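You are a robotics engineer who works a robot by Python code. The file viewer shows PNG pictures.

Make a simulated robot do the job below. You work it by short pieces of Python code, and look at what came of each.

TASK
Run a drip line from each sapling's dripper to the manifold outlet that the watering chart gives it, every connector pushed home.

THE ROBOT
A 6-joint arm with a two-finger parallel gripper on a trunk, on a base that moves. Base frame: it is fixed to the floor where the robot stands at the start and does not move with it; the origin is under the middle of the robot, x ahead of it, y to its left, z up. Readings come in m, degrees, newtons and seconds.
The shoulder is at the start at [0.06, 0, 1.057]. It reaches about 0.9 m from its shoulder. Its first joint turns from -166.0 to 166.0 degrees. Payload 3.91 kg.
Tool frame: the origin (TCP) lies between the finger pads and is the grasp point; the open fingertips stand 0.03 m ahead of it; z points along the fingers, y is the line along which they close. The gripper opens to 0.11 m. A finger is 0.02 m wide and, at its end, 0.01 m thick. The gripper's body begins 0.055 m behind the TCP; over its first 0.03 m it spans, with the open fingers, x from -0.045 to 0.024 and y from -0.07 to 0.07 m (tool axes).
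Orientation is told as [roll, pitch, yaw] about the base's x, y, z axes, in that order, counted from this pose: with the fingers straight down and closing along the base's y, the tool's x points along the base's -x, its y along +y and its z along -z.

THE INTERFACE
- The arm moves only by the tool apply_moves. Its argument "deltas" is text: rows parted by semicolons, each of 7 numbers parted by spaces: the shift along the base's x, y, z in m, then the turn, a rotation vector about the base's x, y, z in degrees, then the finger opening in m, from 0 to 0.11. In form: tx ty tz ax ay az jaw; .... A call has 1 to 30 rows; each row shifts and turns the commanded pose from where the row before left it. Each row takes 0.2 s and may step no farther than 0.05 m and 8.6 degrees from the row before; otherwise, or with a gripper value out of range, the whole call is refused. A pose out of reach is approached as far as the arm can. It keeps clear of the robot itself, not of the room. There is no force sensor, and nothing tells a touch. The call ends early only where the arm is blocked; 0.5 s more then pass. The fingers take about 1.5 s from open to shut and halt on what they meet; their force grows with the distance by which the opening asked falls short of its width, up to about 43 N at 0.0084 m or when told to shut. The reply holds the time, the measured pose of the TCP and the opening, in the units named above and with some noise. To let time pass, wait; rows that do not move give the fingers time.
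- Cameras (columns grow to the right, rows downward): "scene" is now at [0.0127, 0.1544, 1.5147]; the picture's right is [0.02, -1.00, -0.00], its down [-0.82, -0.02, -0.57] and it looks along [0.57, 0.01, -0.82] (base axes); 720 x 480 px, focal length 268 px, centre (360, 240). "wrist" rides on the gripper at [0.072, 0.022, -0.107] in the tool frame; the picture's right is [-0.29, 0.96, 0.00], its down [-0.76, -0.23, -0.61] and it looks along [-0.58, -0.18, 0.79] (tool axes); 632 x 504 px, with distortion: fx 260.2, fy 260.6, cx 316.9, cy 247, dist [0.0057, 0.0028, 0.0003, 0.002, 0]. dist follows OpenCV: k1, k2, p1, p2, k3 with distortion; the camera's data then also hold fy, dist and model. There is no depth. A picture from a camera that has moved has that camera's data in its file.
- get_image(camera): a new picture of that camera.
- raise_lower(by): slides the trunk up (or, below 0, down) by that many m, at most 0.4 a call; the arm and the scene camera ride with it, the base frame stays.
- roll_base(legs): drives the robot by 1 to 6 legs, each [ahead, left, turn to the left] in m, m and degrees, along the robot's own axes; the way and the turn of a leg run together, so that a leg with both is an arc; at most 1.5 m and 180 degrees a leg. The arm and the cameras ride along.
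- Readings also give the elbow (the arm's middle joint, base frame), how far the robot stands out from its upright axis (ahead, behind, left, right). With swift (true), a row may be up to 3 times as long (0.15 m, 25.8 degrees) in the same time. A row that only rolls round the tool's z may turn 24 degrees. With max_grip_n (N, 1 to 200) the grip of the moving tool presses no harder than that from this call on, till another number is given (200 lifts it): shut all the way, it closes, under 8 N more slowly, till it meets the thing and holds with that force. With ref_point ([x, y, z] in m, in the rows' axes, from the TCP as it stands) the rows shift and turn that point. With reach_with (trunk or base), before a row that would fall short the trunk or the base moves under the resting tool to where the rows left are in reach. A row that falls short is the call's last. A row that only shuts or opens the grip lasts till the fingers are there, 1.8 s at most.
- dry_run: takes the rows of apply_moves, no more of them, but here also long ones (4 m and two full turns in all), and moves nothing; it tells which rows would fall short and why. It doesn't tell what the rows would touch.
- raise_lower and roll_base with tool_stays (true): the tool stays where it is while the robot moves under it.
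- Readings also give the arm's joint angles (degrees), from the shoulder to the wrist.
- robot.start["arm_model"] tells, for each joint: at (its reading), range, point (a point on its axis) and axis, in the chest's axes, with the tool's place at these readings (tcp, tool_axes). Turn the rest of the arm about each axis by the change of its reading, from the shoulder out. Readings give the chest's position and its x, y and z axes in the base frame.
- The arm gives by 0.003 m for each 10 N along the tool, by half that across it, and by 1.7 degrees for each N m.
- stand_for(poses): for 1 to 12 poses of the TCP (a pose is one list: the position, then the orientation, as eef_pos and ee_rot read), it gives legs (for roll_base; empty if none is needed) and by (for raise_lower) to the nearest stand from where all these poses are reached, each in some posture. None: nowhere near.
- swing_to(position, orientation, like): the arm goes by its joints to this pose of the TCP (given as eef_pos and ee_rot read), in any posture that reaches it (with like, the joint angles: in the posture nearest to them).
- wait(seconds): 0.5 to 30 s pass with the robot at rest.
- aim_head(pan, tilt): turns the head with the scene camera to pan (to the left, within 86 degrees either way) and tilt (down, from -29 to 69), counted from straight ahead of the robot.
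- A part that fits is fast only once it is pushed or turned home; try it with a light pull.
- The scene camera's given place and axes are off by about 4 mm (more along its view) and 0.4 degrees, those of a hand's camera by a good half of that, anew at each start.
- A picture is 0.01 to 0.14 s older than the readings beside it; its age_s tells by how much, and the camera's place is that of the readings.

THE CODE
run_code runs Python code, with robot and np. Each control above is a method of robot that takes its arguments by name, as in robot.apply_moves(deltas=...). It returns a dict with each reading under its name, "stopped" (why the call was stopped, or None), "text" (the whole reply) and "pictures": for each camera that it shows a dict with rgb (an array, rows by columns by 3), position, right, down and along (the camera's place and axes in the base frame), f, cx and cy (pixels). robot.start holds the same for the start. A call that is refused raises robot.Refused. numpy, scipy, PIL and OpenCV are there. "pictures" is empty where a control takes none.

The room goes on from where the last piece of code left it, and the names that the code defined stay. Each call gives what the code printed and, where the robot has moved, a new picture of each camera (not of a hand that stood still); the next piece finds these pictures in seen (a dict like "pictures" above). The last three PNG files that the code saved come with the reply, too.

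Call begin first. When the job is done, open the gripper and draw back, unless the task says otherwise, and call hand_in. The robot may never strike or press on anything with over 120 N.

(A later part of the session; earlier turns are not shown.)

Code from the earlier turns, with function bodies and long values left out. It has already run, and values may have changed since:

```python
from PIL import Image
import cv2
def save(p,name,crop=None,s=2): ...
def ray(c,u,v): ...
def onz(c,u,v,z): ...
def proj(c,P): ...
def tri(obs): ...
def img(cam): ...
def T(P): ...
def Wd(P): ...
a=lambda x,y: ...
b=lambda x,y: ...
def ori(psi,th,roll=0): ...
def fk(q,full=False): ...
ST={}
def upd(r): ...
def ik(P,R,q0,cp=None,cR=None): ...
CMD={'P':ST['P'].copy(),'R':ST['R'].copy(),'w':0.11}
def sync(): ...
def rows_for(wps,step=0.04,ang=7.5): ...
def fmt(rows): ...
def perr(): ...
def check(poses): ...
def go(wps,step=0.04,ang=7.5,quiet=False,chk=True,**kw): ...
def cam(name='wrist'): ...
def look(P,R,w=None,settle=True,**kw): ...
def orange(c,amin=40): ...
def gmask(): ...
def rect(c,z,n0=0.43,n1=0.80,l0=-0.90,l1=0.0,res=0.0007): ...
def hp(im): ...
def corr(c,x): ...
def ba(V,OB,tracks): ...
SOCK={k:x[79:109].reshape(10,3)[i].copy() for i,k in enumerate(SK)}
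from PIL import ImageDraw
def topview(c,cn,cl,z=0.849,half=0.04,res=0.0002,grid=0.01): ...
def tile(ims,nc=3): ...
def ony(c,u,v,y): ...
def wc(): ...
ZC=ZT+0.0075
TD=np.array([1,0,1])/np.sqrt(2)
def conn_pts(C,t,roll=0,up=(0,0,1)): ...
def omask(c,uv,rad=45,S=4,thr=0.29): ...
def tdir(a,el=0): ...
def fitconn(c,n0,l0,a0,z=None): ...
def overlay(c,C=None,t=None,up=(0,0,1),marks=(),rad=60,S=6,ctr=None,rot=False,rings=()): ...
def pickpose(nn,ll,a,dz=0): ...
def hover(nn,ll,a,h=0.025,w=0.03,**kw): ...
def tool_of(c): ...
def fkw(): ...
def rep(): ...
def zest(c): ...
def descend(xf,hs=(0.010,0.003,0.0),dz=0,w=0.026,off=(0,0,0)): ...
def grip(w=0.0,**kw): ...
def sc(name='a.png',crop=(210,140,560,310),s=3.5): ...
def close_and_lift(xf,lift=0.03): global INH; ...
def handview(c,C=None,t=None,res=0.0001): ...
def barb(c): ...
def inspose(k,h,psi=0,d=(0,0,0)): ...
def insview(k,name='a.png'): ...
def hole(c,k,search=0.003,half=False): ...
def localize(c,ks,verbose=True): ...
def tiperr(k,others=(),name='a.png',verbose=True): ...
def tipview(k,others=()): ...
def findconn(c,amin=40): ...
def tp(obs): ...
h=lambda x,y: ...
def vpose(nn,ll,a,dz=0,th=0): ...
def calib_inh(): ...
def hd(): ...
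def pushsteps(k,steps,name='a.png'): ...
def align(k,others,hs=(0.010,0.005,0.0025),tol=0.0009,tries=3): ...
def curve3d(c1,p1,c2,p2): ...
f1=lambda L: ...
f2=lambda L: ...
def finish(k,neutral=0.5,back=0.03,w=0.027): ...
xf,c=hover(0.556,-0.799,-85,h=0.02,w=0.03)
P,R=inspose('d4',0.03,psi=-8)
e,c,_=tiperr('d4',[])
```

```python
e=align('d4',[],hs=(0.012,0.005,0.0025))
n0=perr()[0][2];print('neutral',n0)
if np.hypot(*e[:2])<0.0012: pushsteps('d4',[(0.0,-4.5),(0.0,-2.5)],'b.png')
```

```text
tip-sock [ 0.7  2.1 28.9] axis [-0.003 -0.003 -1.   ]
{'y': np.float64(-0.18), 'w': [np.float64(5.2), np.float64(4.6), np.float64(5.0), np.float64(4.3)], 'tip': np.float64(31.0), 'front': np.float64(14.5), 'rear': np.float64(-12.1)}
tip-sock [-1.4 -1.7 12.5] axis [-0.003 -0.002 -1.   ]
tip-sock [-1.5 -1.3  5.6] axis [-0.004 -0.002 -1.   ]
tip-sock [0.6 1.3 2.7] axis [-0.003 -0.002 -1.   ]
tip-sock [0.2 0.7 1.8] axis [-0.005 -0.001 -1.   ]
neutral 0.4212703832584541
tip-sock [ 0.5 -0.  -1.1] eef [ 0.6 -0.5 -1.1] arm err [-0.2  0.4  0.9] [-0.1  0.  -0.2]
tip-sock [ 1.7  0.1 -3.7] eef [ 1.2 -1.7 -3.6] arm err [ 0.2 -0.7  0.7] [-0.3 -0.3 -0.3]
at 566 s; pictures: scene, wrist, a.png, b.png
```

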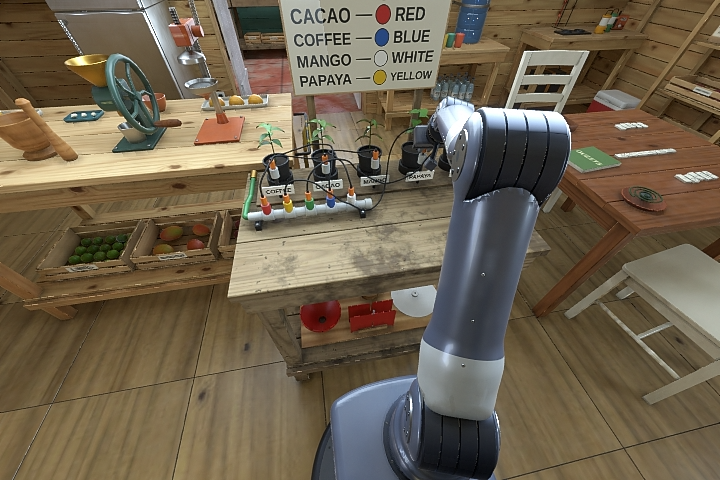

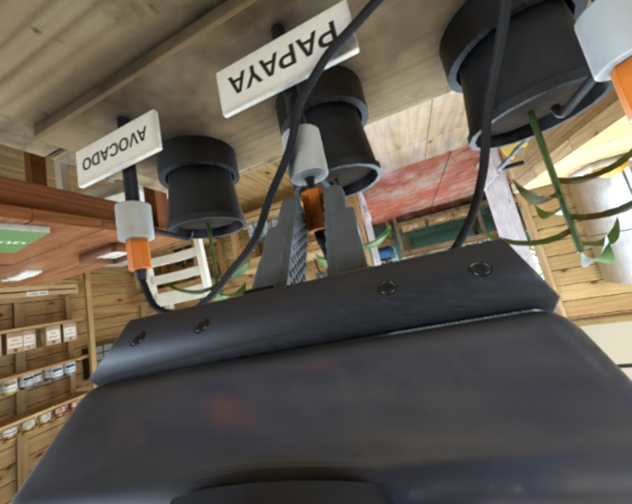

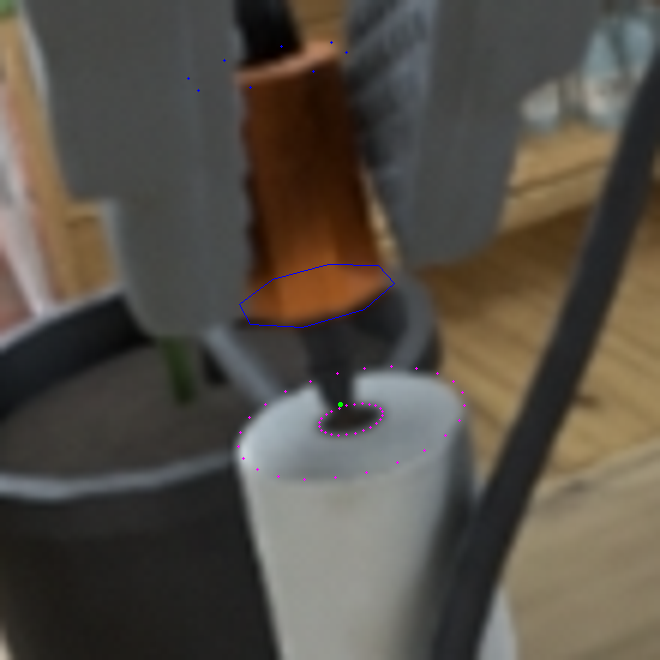

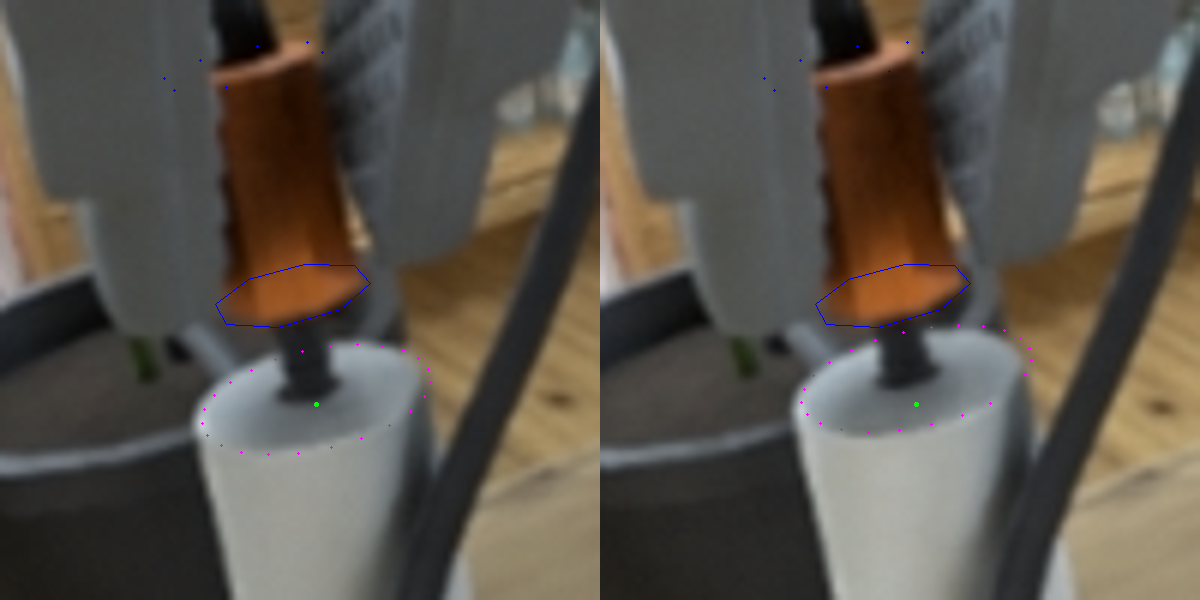

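```python
pushsteps('d4',[(0.9,-8),(0.9,-5.5),(0.6,-3)])
```

```text
tip-sock [ 2.  -0.7 -8.3] eef [ 0.7 -0.7 -7.8] arm err [-1.3  0.5  4.5] [-0.3 -0.4 -0.4]
tip-sock [  0.4  -0.7 -12.4] eef [  1.1  -0.8 -11.7] arm err [-1.8  0.4  6.1] [-0.2 -0.5 -0.1]
tip-sock [  0.9  -0.2 -13. ] eef [  1.5  -0.3 -12.4] arm err [-2.2  1.   8.3] [-0.2 -0.7 -0.1]
at 571 s; pictures: scene, wrist, a.png
```

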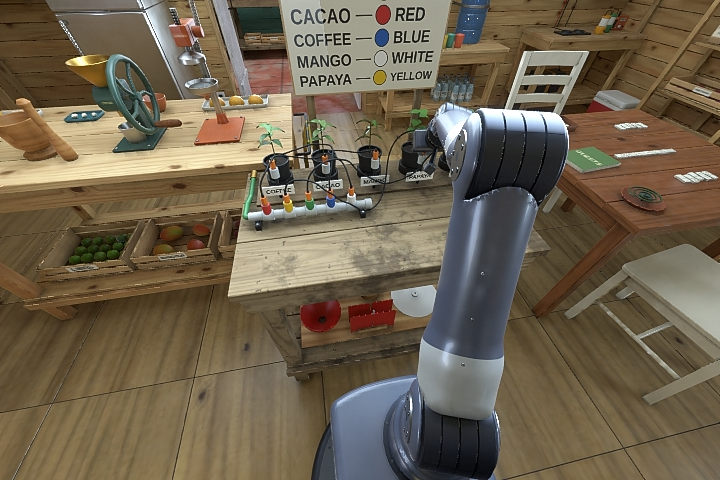

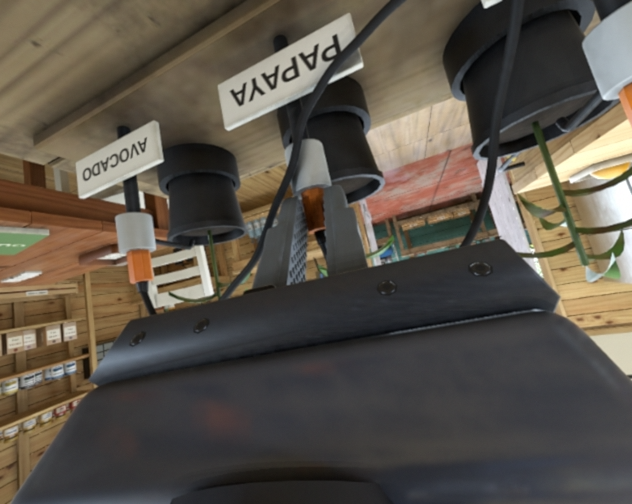

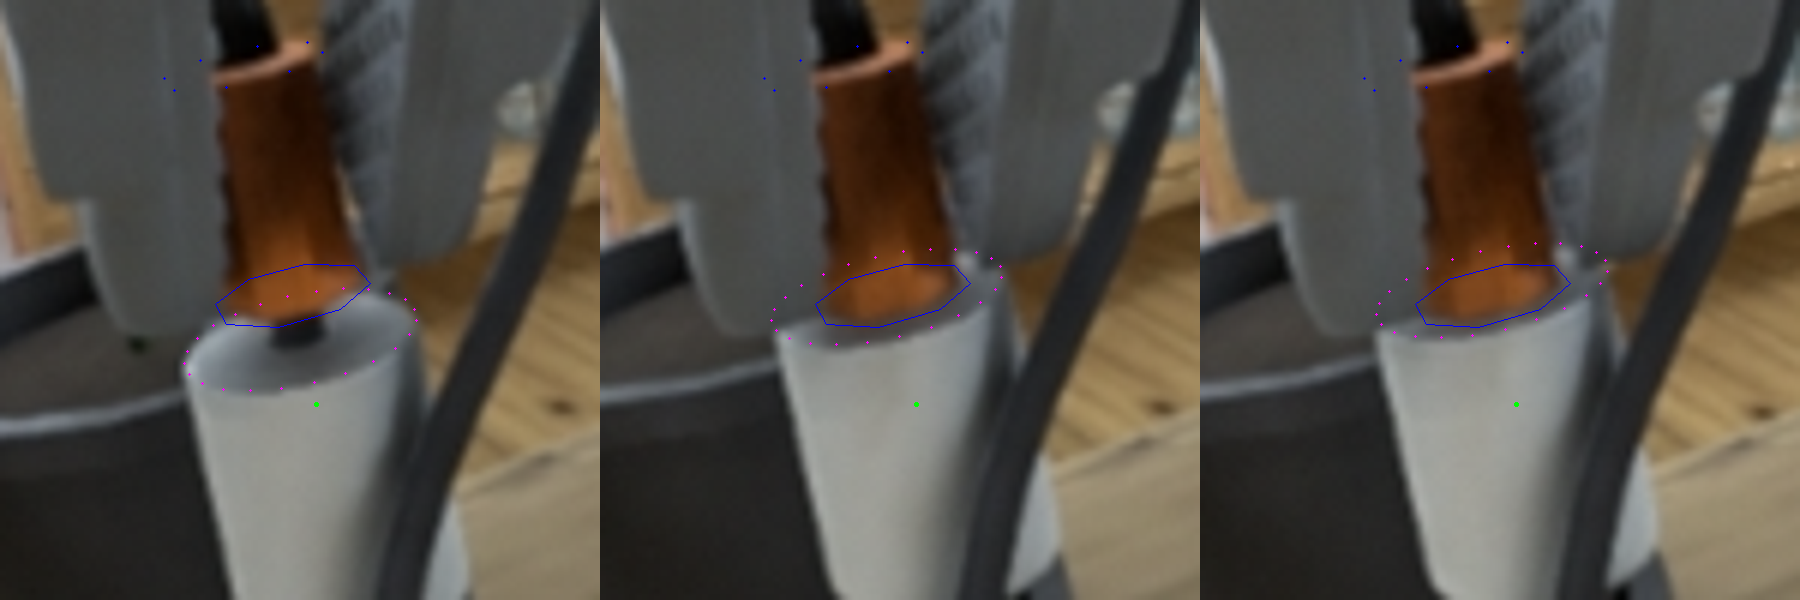

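```python
go([(CMD['P']+hd()*0.0003+[0,0,-0.001],)],chk=False,quiet=True);upd(robot.wait(seconds=0.5))
finish('d4',neutral=0.0,back=0.035,w=0.026)
```

```text
tip-sock [  0.9  -0.2 -12.9] eef [  1.5  -0.3 -12.4] arm err [-2.5  1.1  9.3] [-0.2 -0.6 -0.1]
tip-sock [  2.4  -0.8 -13.2] eef [  1.4  -0.3 -12.5] arm err [0.7 0.6 0.2] [-0.1  0.  -0.2]
tip-sock [  1.4  -1.7 -13. ] eef [  1.3  -0.3 -12.4] arm err [ 1.3  0.5 -1.4] [-0.1  0.4 -0.2]
tip-sock [  0.9  -1.3 -13.6] eef [  1.6  -0.3 -12.3] arm err [-2.5  1.1  9.8] [-0.1 -0.8 -0.4]
tip-sock [  0.7  -1.4 -13.2] eef [  1.5  -0.2 -12.4] arm err [0.5 0.6 1.8] [ 0.1 -0.  -0.4]
t 579.1 P [ 0.7255 -0.5932  0.9923] err mm [-0.1 -1.3  1.6] deg [ 0.1 -0.  -0.4] w 0.0261 q [ 19.1  32.6  71.7  14.   32.  -19.4] cz 0.928
at 580 s; pictures: scene, wrist, a.png
```

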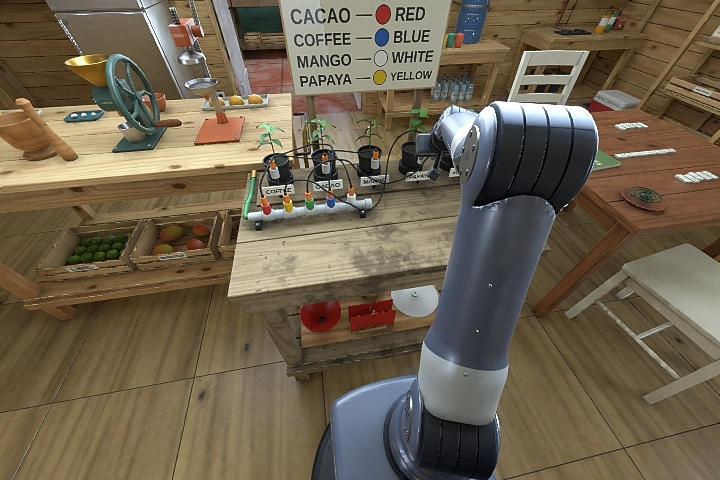

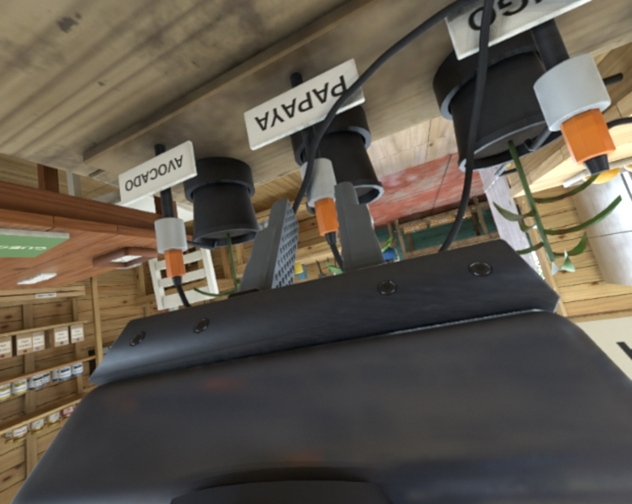

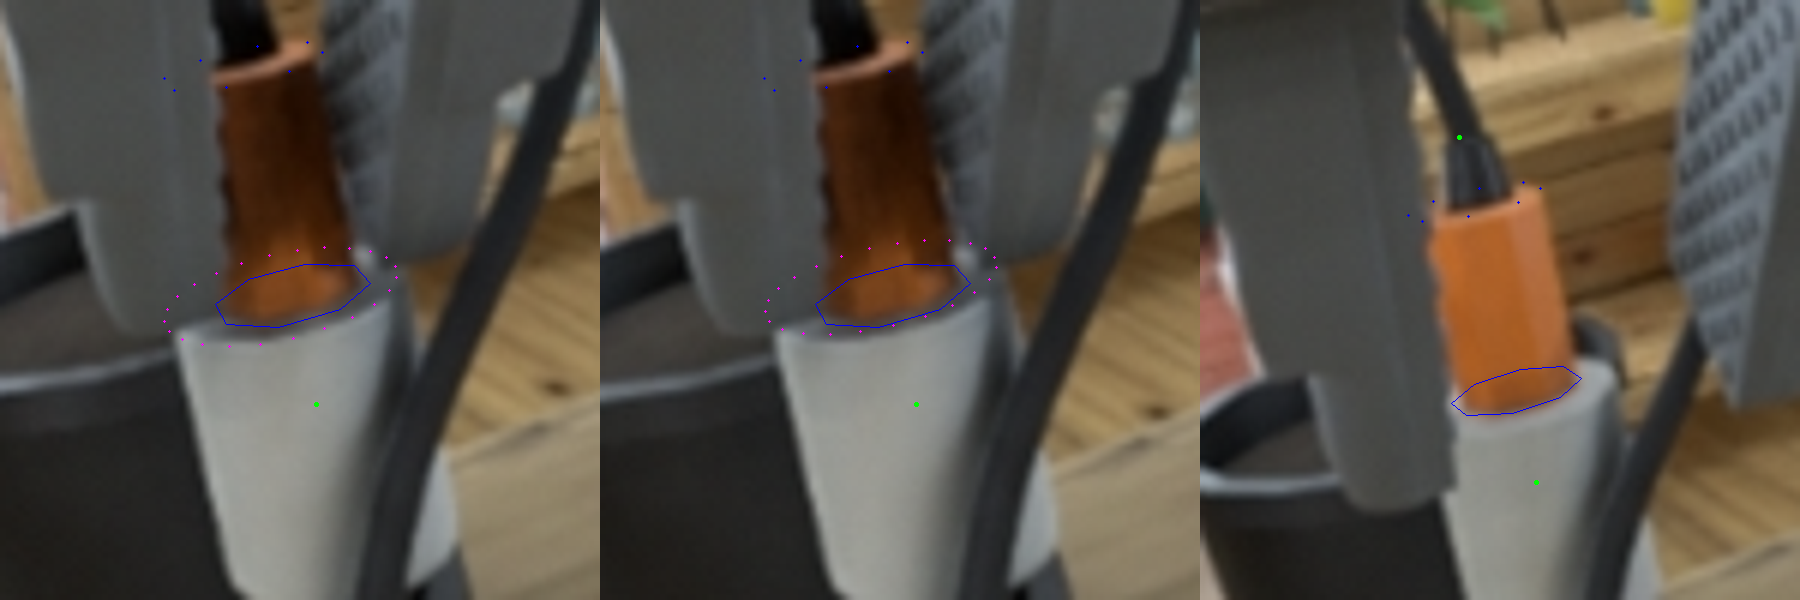

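```python
go([(CMD['P']-hd()*0.06+[0,0,0.03],),([0.56,-0.58,1.06],ori(0,45),0.11)],step=0.025)
def crop(c,k,rad=0.028,px=360):
    ctr=SOCK[k]+[0,0,0.006];o=c['position'];d=ctr-o;d/=np.linalg.norm(d);rt=np.cross(d,[0,0,1]);rt/=np.linalg.norm(rt);up=np.cross(rt,d)
    g=np.linspace(-rad,rad,px);X,Y=np.meshgrid(g,-g)
    uv=proj(c,ctr+X.ravel()[:,None]*rt+Y.ravel()[:,None]*up).astype(np.float32)
    im=Image.fromarray(cv2.remap(c['rgb'],uv[:,0].reshape(X.shape),uv[:,1].reshape(X.shape),cv2.INTER_CUBIC))
    ImageDraw.Draw(im).text((5,5),'%s elev %.0f'%(k,np.degrees(np.arcsin(-d[2]))),fill=(255,0,0));return np.array(im)
def avg(n=4):
    cs=[wc() for i in range(n)];c=cs[0];c['rgb']=np.mean([k['rgb'] for k in cs],0).astype(np.uint8);return c
out={}
go([([0.53,-0.33,1.05],ori(0,50))])
for l_,ks in ((-0.335,['blu','wht']),(-0.235,['grn']),(-0.155,['red','yel'])):
    go([([0.585,l_,0.922],ori(0,60))],step=0.02);upd(robot.wait(seconds=0.5));c=avg()
    for k in ks: out[k]=crop(c,k)
    go([([0.55,l_,0.935],)],quiet=True)
Image.fromarray(tile([out[k] for k in ['red','yel','grn','blu','wht']],5)).save('a.png')
```

```text
t 581.7 P [ 0.5599 -0.5804  1.0595] err mm [-0.1 -0.4 -0.5] deg [-0.1 -0.1 -0.2] w 0.1096 q [ 29.5   6.8  93.1  30.3  42.9 -44.6] cz 0.926
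t 583.6 P [ 0.5299 -0.3306  1.0527] err mm [-0.1 -0.6  2.7] deg [-0.3 -0.1 -0.7] w 0.1096 q [-18.2  -3.7 106.7 -28.5  31.8  37.1] cz 0.926
t 585.6 P [ 0.5825 -0.3332  0.9247] err mm [-2.5  1.8  2.7] deg [-0.1  0.2 -0.6] w 0.1096 q [ -15.5   17.   117.1 -131.7   18.9  141.6] cz 0.926
t 588.8 P [ 0.5836 -0.2338  0.9225] err mm [-1.4  1.2  0.5] deg [-0.1  0.2 -0.7] w 0.1096 q [ -32.1   22.5  109.6 -103.4   28.9  123.3] cz 0.926
t 591.6 P [ 0.5829 -0.1541  0.9236] err mm [-2.1  0.9  1.6] deg [-0.1  0.2 -0.7] w 0.1096 q [-41.9  28.1 100.8 -90.9  35.9 115.9] cz 0.926
at 593 s; pictures: scene, wrist, a.png
```

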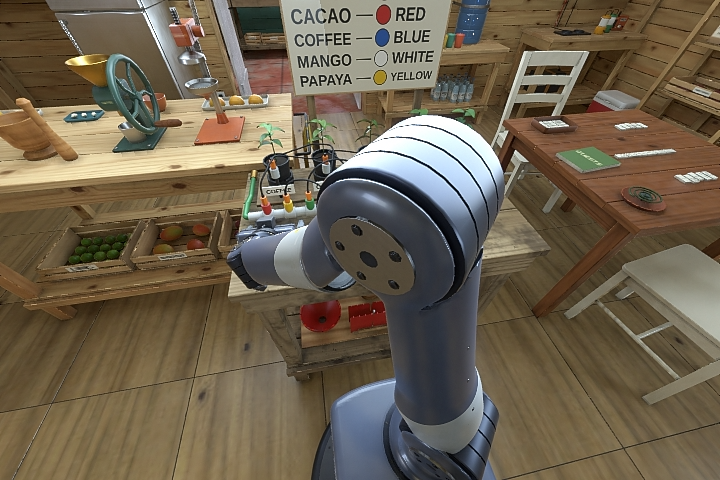

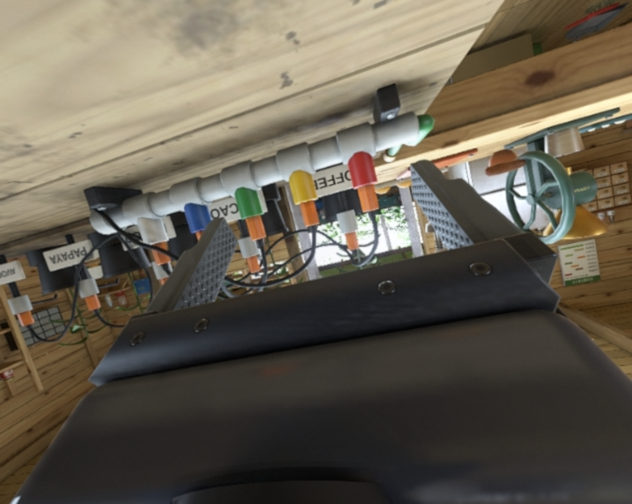

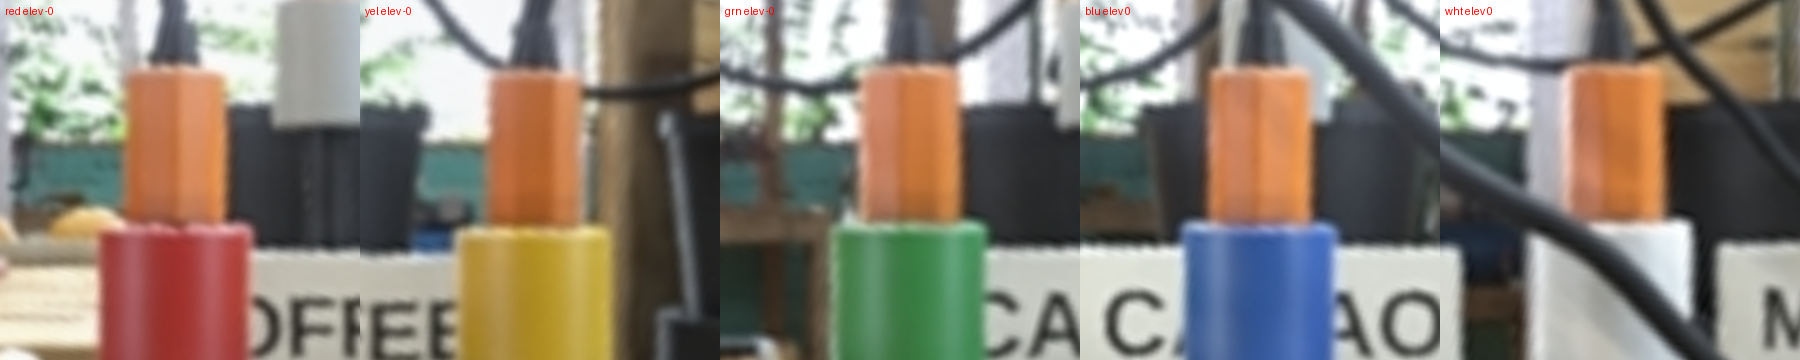

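```python
go([([0.55,-0.155,0.97],ori(0,45))],quiet=True)
for n_,l_,ks in ((0.615,-0.165,['d1']),(0.60,-0.27,['d2'])):
    go([([n_,l_,0.942],ori(0,48))],step=0.02);upd(robot.wait(seconds=0.5));c=avg()
    for k in ks: out[k]=crop(c,k)
    go([([0.56,l_,0.97],)],quiet=True)
go([([0.56,-0.27,1.02],ori(0,35)),([0.56,-0.47,1.02],)],quiet=True)
for n_,l_,ks in ((0.585,-0.47,['d3']),(0.64,-0.63,['d4']),(0.67,-0.76,['d5'])):
    go([([0.57,l_,0.97],ori(0,40)),([n_,l_,0.925],ori(0,40))],step=0.02);upd(robot.wait(seconds=0.5));c=avg()
    for k in ks: out[k]=crop(c,k)
    go([([0.57,l_,0.97],)],quiet=True)
Image.fromarray(tile([out[k] for k in ['d1','d2','d3','d4','d5']],5)).save('a.png')
```

```text
t 594.7 P [ 0.6141 -0.1634  0.9434] err mm [-0.9  1.6  1.4] deg [-0.3  0.3 -0.2] w 0.1096 q [-35.9  27.3  90.2 -54.1  33.   75.2] cz 0.926
t 597.6 P [ 0.6001 -0.2689  0.9426] err mm [0.1 1.1 0.6] deg [-0.2  0.1 -0.2] w 0.1096 q [-23.4  18.6 102.7 -53.5  21.8  67.8] cz 0.926
t 602.6 P [ 0.5841 -0.4677  0.9248] err mm [-0.9  2.3 -0.2] deg [-0.5  0.2 -0.3] w 0.1096 q [  9.4  15.7 106.2  16.5  19.3 -22.8] cz 0.926
t 607.8 P [ 0.6401 -0.6298  0.9278] err mm [0.1 0.2 2.8] deg [-0.5  0.2 -0.3] w 0.1096 q [ 29.   29.8  85.8  34.   32.7 -52.5] cz 0.927
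t 612.2 P [ 0.6704 -0.7603  0.9246] err mm [ 0.4 -0.3 -0.4] deg [-0.4  0.4 -0.4] w 0.1096 q [ 39.6  44.   62.9  34.1  45.5 -57.7] cz 0.927
at 614 s; pictures: scene, wrist, a.png
```

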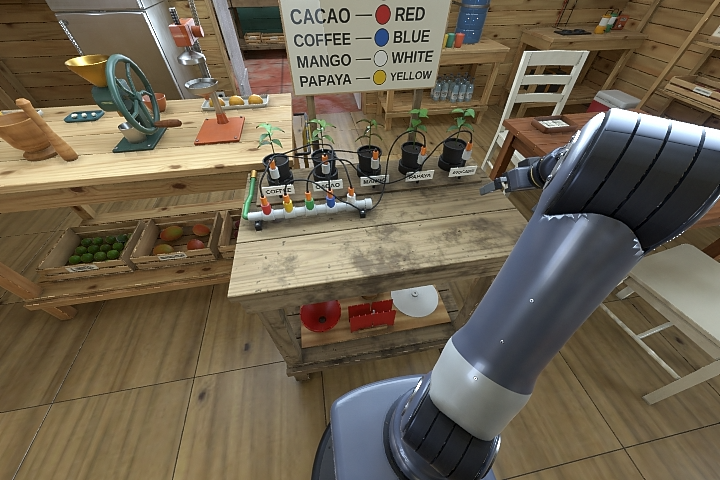

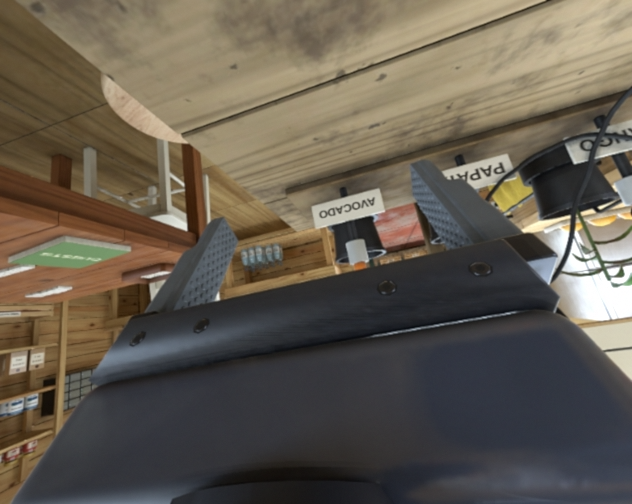

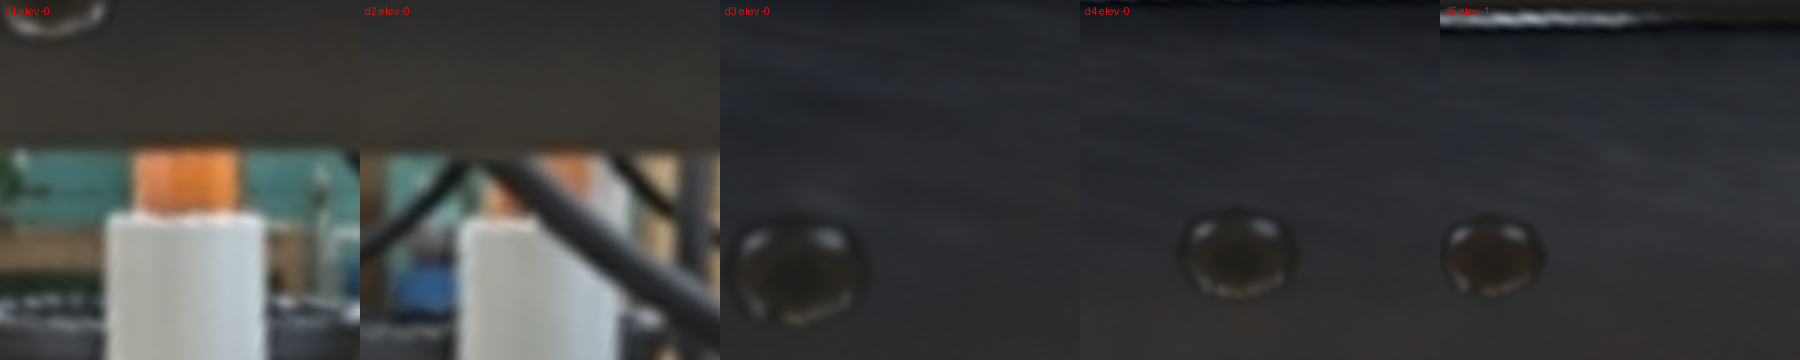

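```python
for n_,l_,ps,ks in ((0.67,-0.76,0,['d5']),(0.65,-0.65,10,['d4']),(0.63,-0.56,28,['d3'])):
    go([([0.60,l_,0.97],ori(ps,56)),([n_,l_,0.960],ori(ps,56))],step=0.02);upd(robot.wait(seconds=0.5));c=avg()
    for k in ks: out[k]=crop(c,k)
    go([([0.59,l_-0.01,0.98],)],quiet=True)
Image.fromarray(tile([out[k] for k in ['d1','d2','d3','d4','d5']],5)).save('a.png')
go([([0.52,-0.65,1.08],ori(20,30)),([0.42,-0.78,1.12],ori(10,15))])
s=sc('b.png',(225,95,505,250),5)
```

```text
t 615.5 P [ 0.6712 -0.7584  0.9603] err mm [1.2 1.6 0.3] deg [-0.2  0.3 -0.2] w 0.1096 q [ 42.3  40.1  70.8  61.   39.1 -81.4] cz 0.927
t 619.7 P [ 0.6506 -0.6509  0.9615] err mm [ 0.6 -0.9  1.5] deg [ 0.2  0.3 -0.5] w 0.1096 q [ 36.2  31.2  85.3  67.5  39.8 -91.3] cz 0.927
t 622.9 P [ 0.632  -0.5614  0.9635] err mm [ 2.  -1.4  3.5] deg [-0.  -0.1 -0.4] w 0.1096 q [  32.2   28.1   90.1   67.6   50.6 -100.7] cz 0.927
t 627.1 P [ 0.4195 -0.7784  1.1197] err mm [-0.5  1.6 -0.3] deg [-0.3 -0.1 -0.3] w 0.1096 q [ 56.4  22.8  54.5  13.7  95.9 -63.8] cz 0.927
at 627 s; pictures: scene, wrist, a.png, b.png
```

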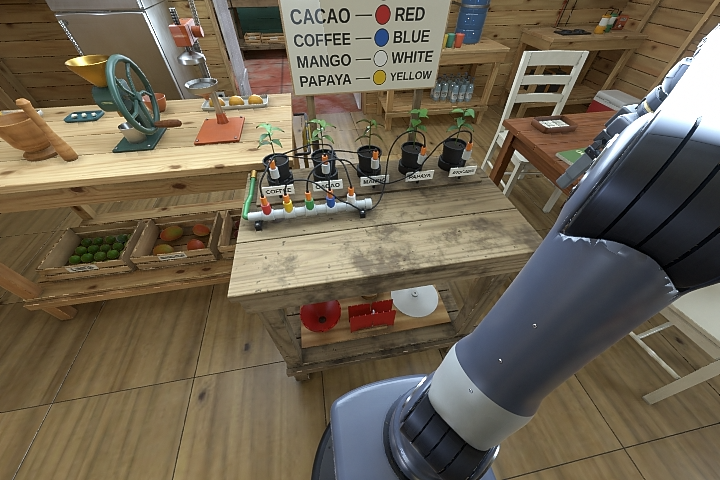

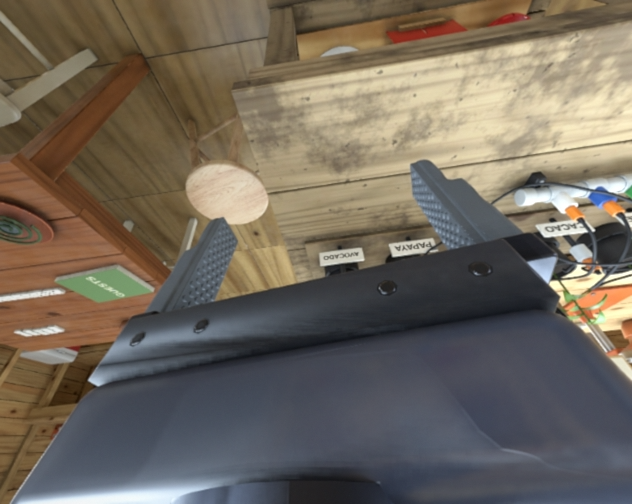

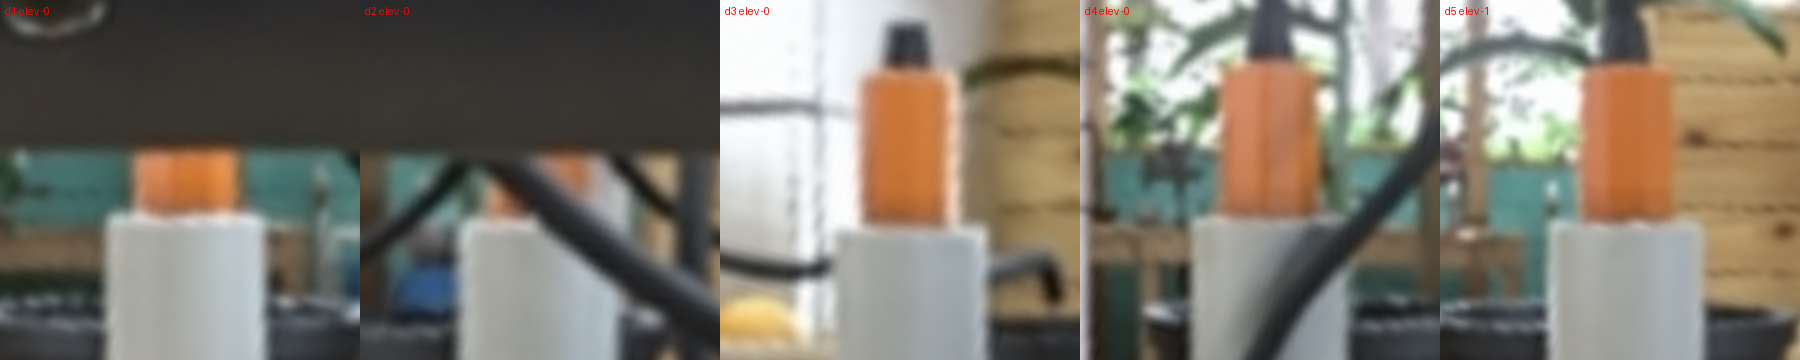

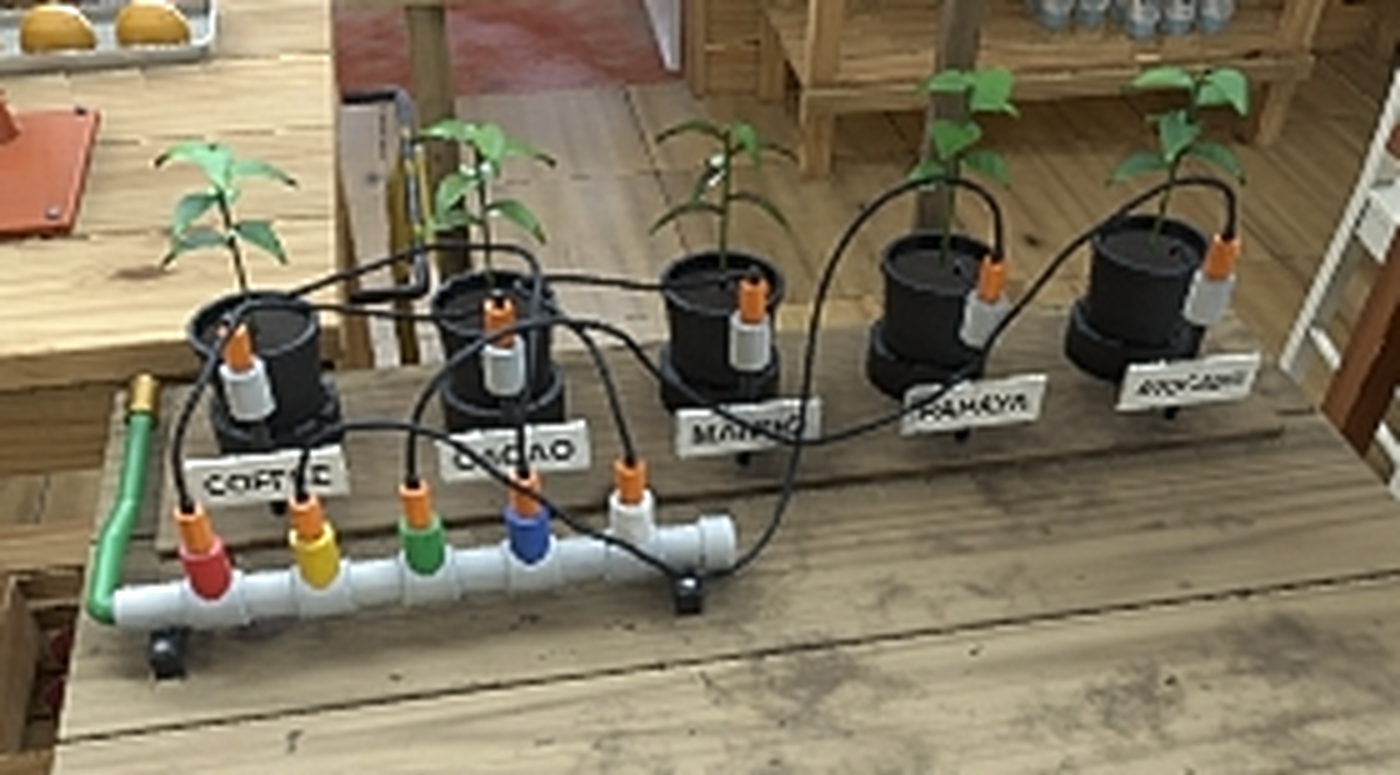

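```python
s1=cam('scene');upd(robot.wait(seconds=8));s2=cam('scene')
d=np.abs(cv2.GaussianBlur(s1['rgb'],(0,0),1).astype(int)-cv2.GaussianBlur(s2['rgb'],(0,0),1).astype(int))[110:240,240:490].max(2)
print(d.max(),(d>25).sum(),ST['w'],ST['P'])
save(s2,'a.png',(225,0,505,250),4)
```

```text
19 0 0.1096 [ 0.4195 -0.7784  1.1197]
at 635 s; pictures: scene, wrist, a.png
```

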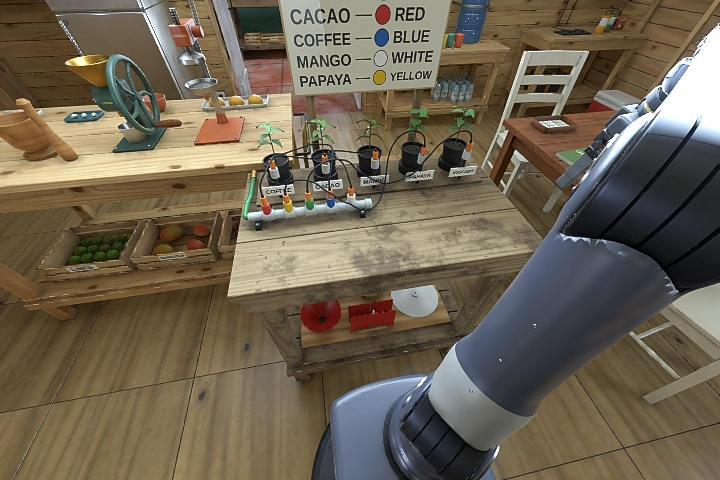

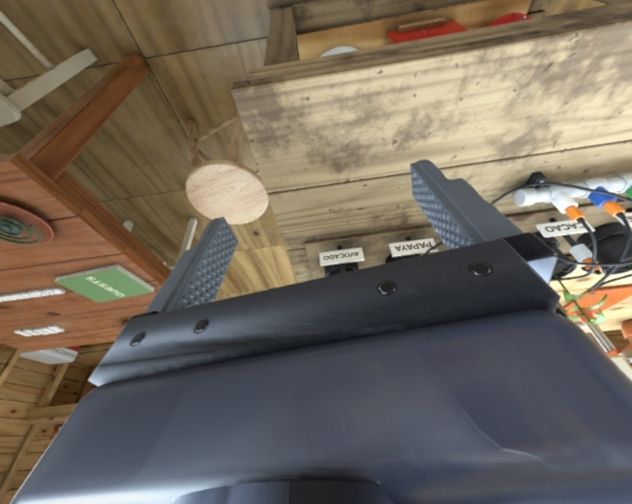

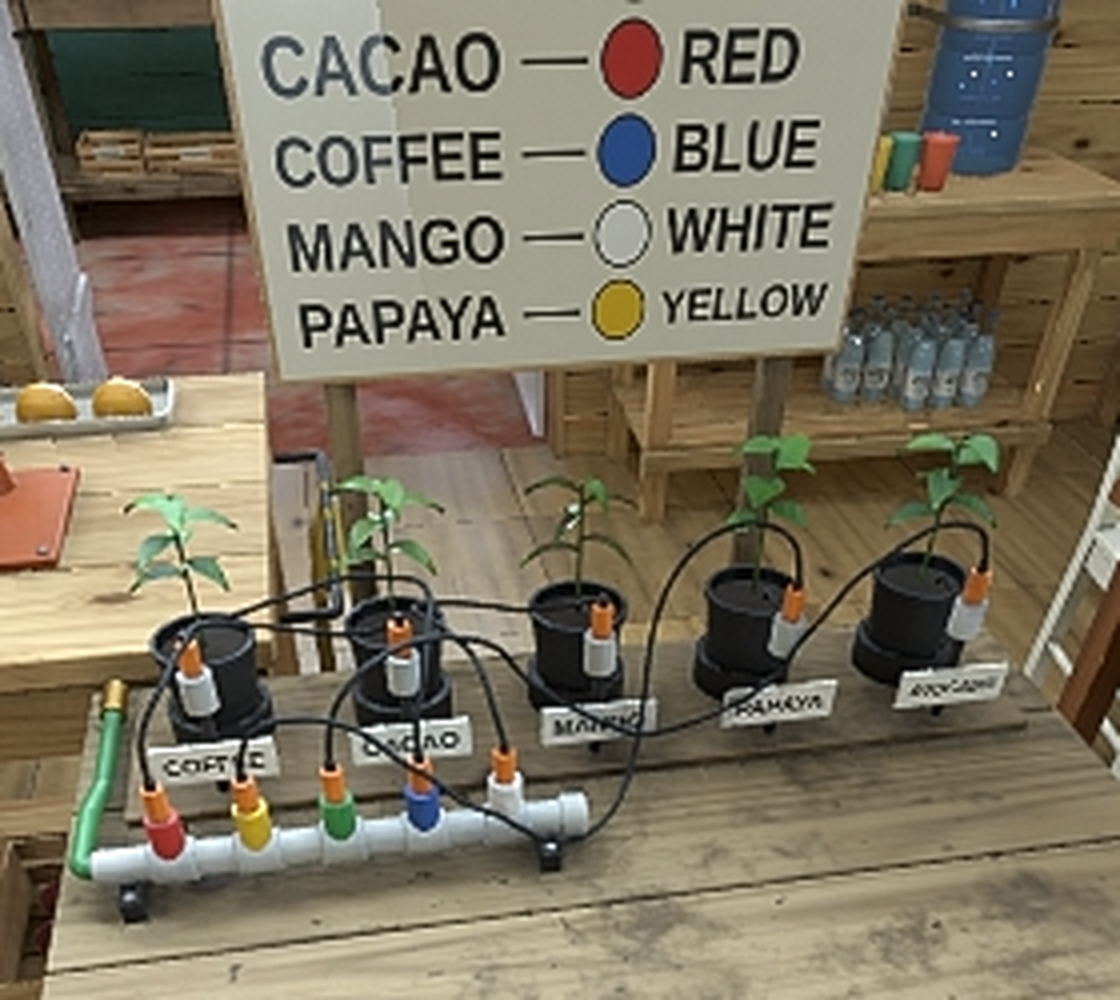

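Request:
hand_in()

```text
Handed in.
```

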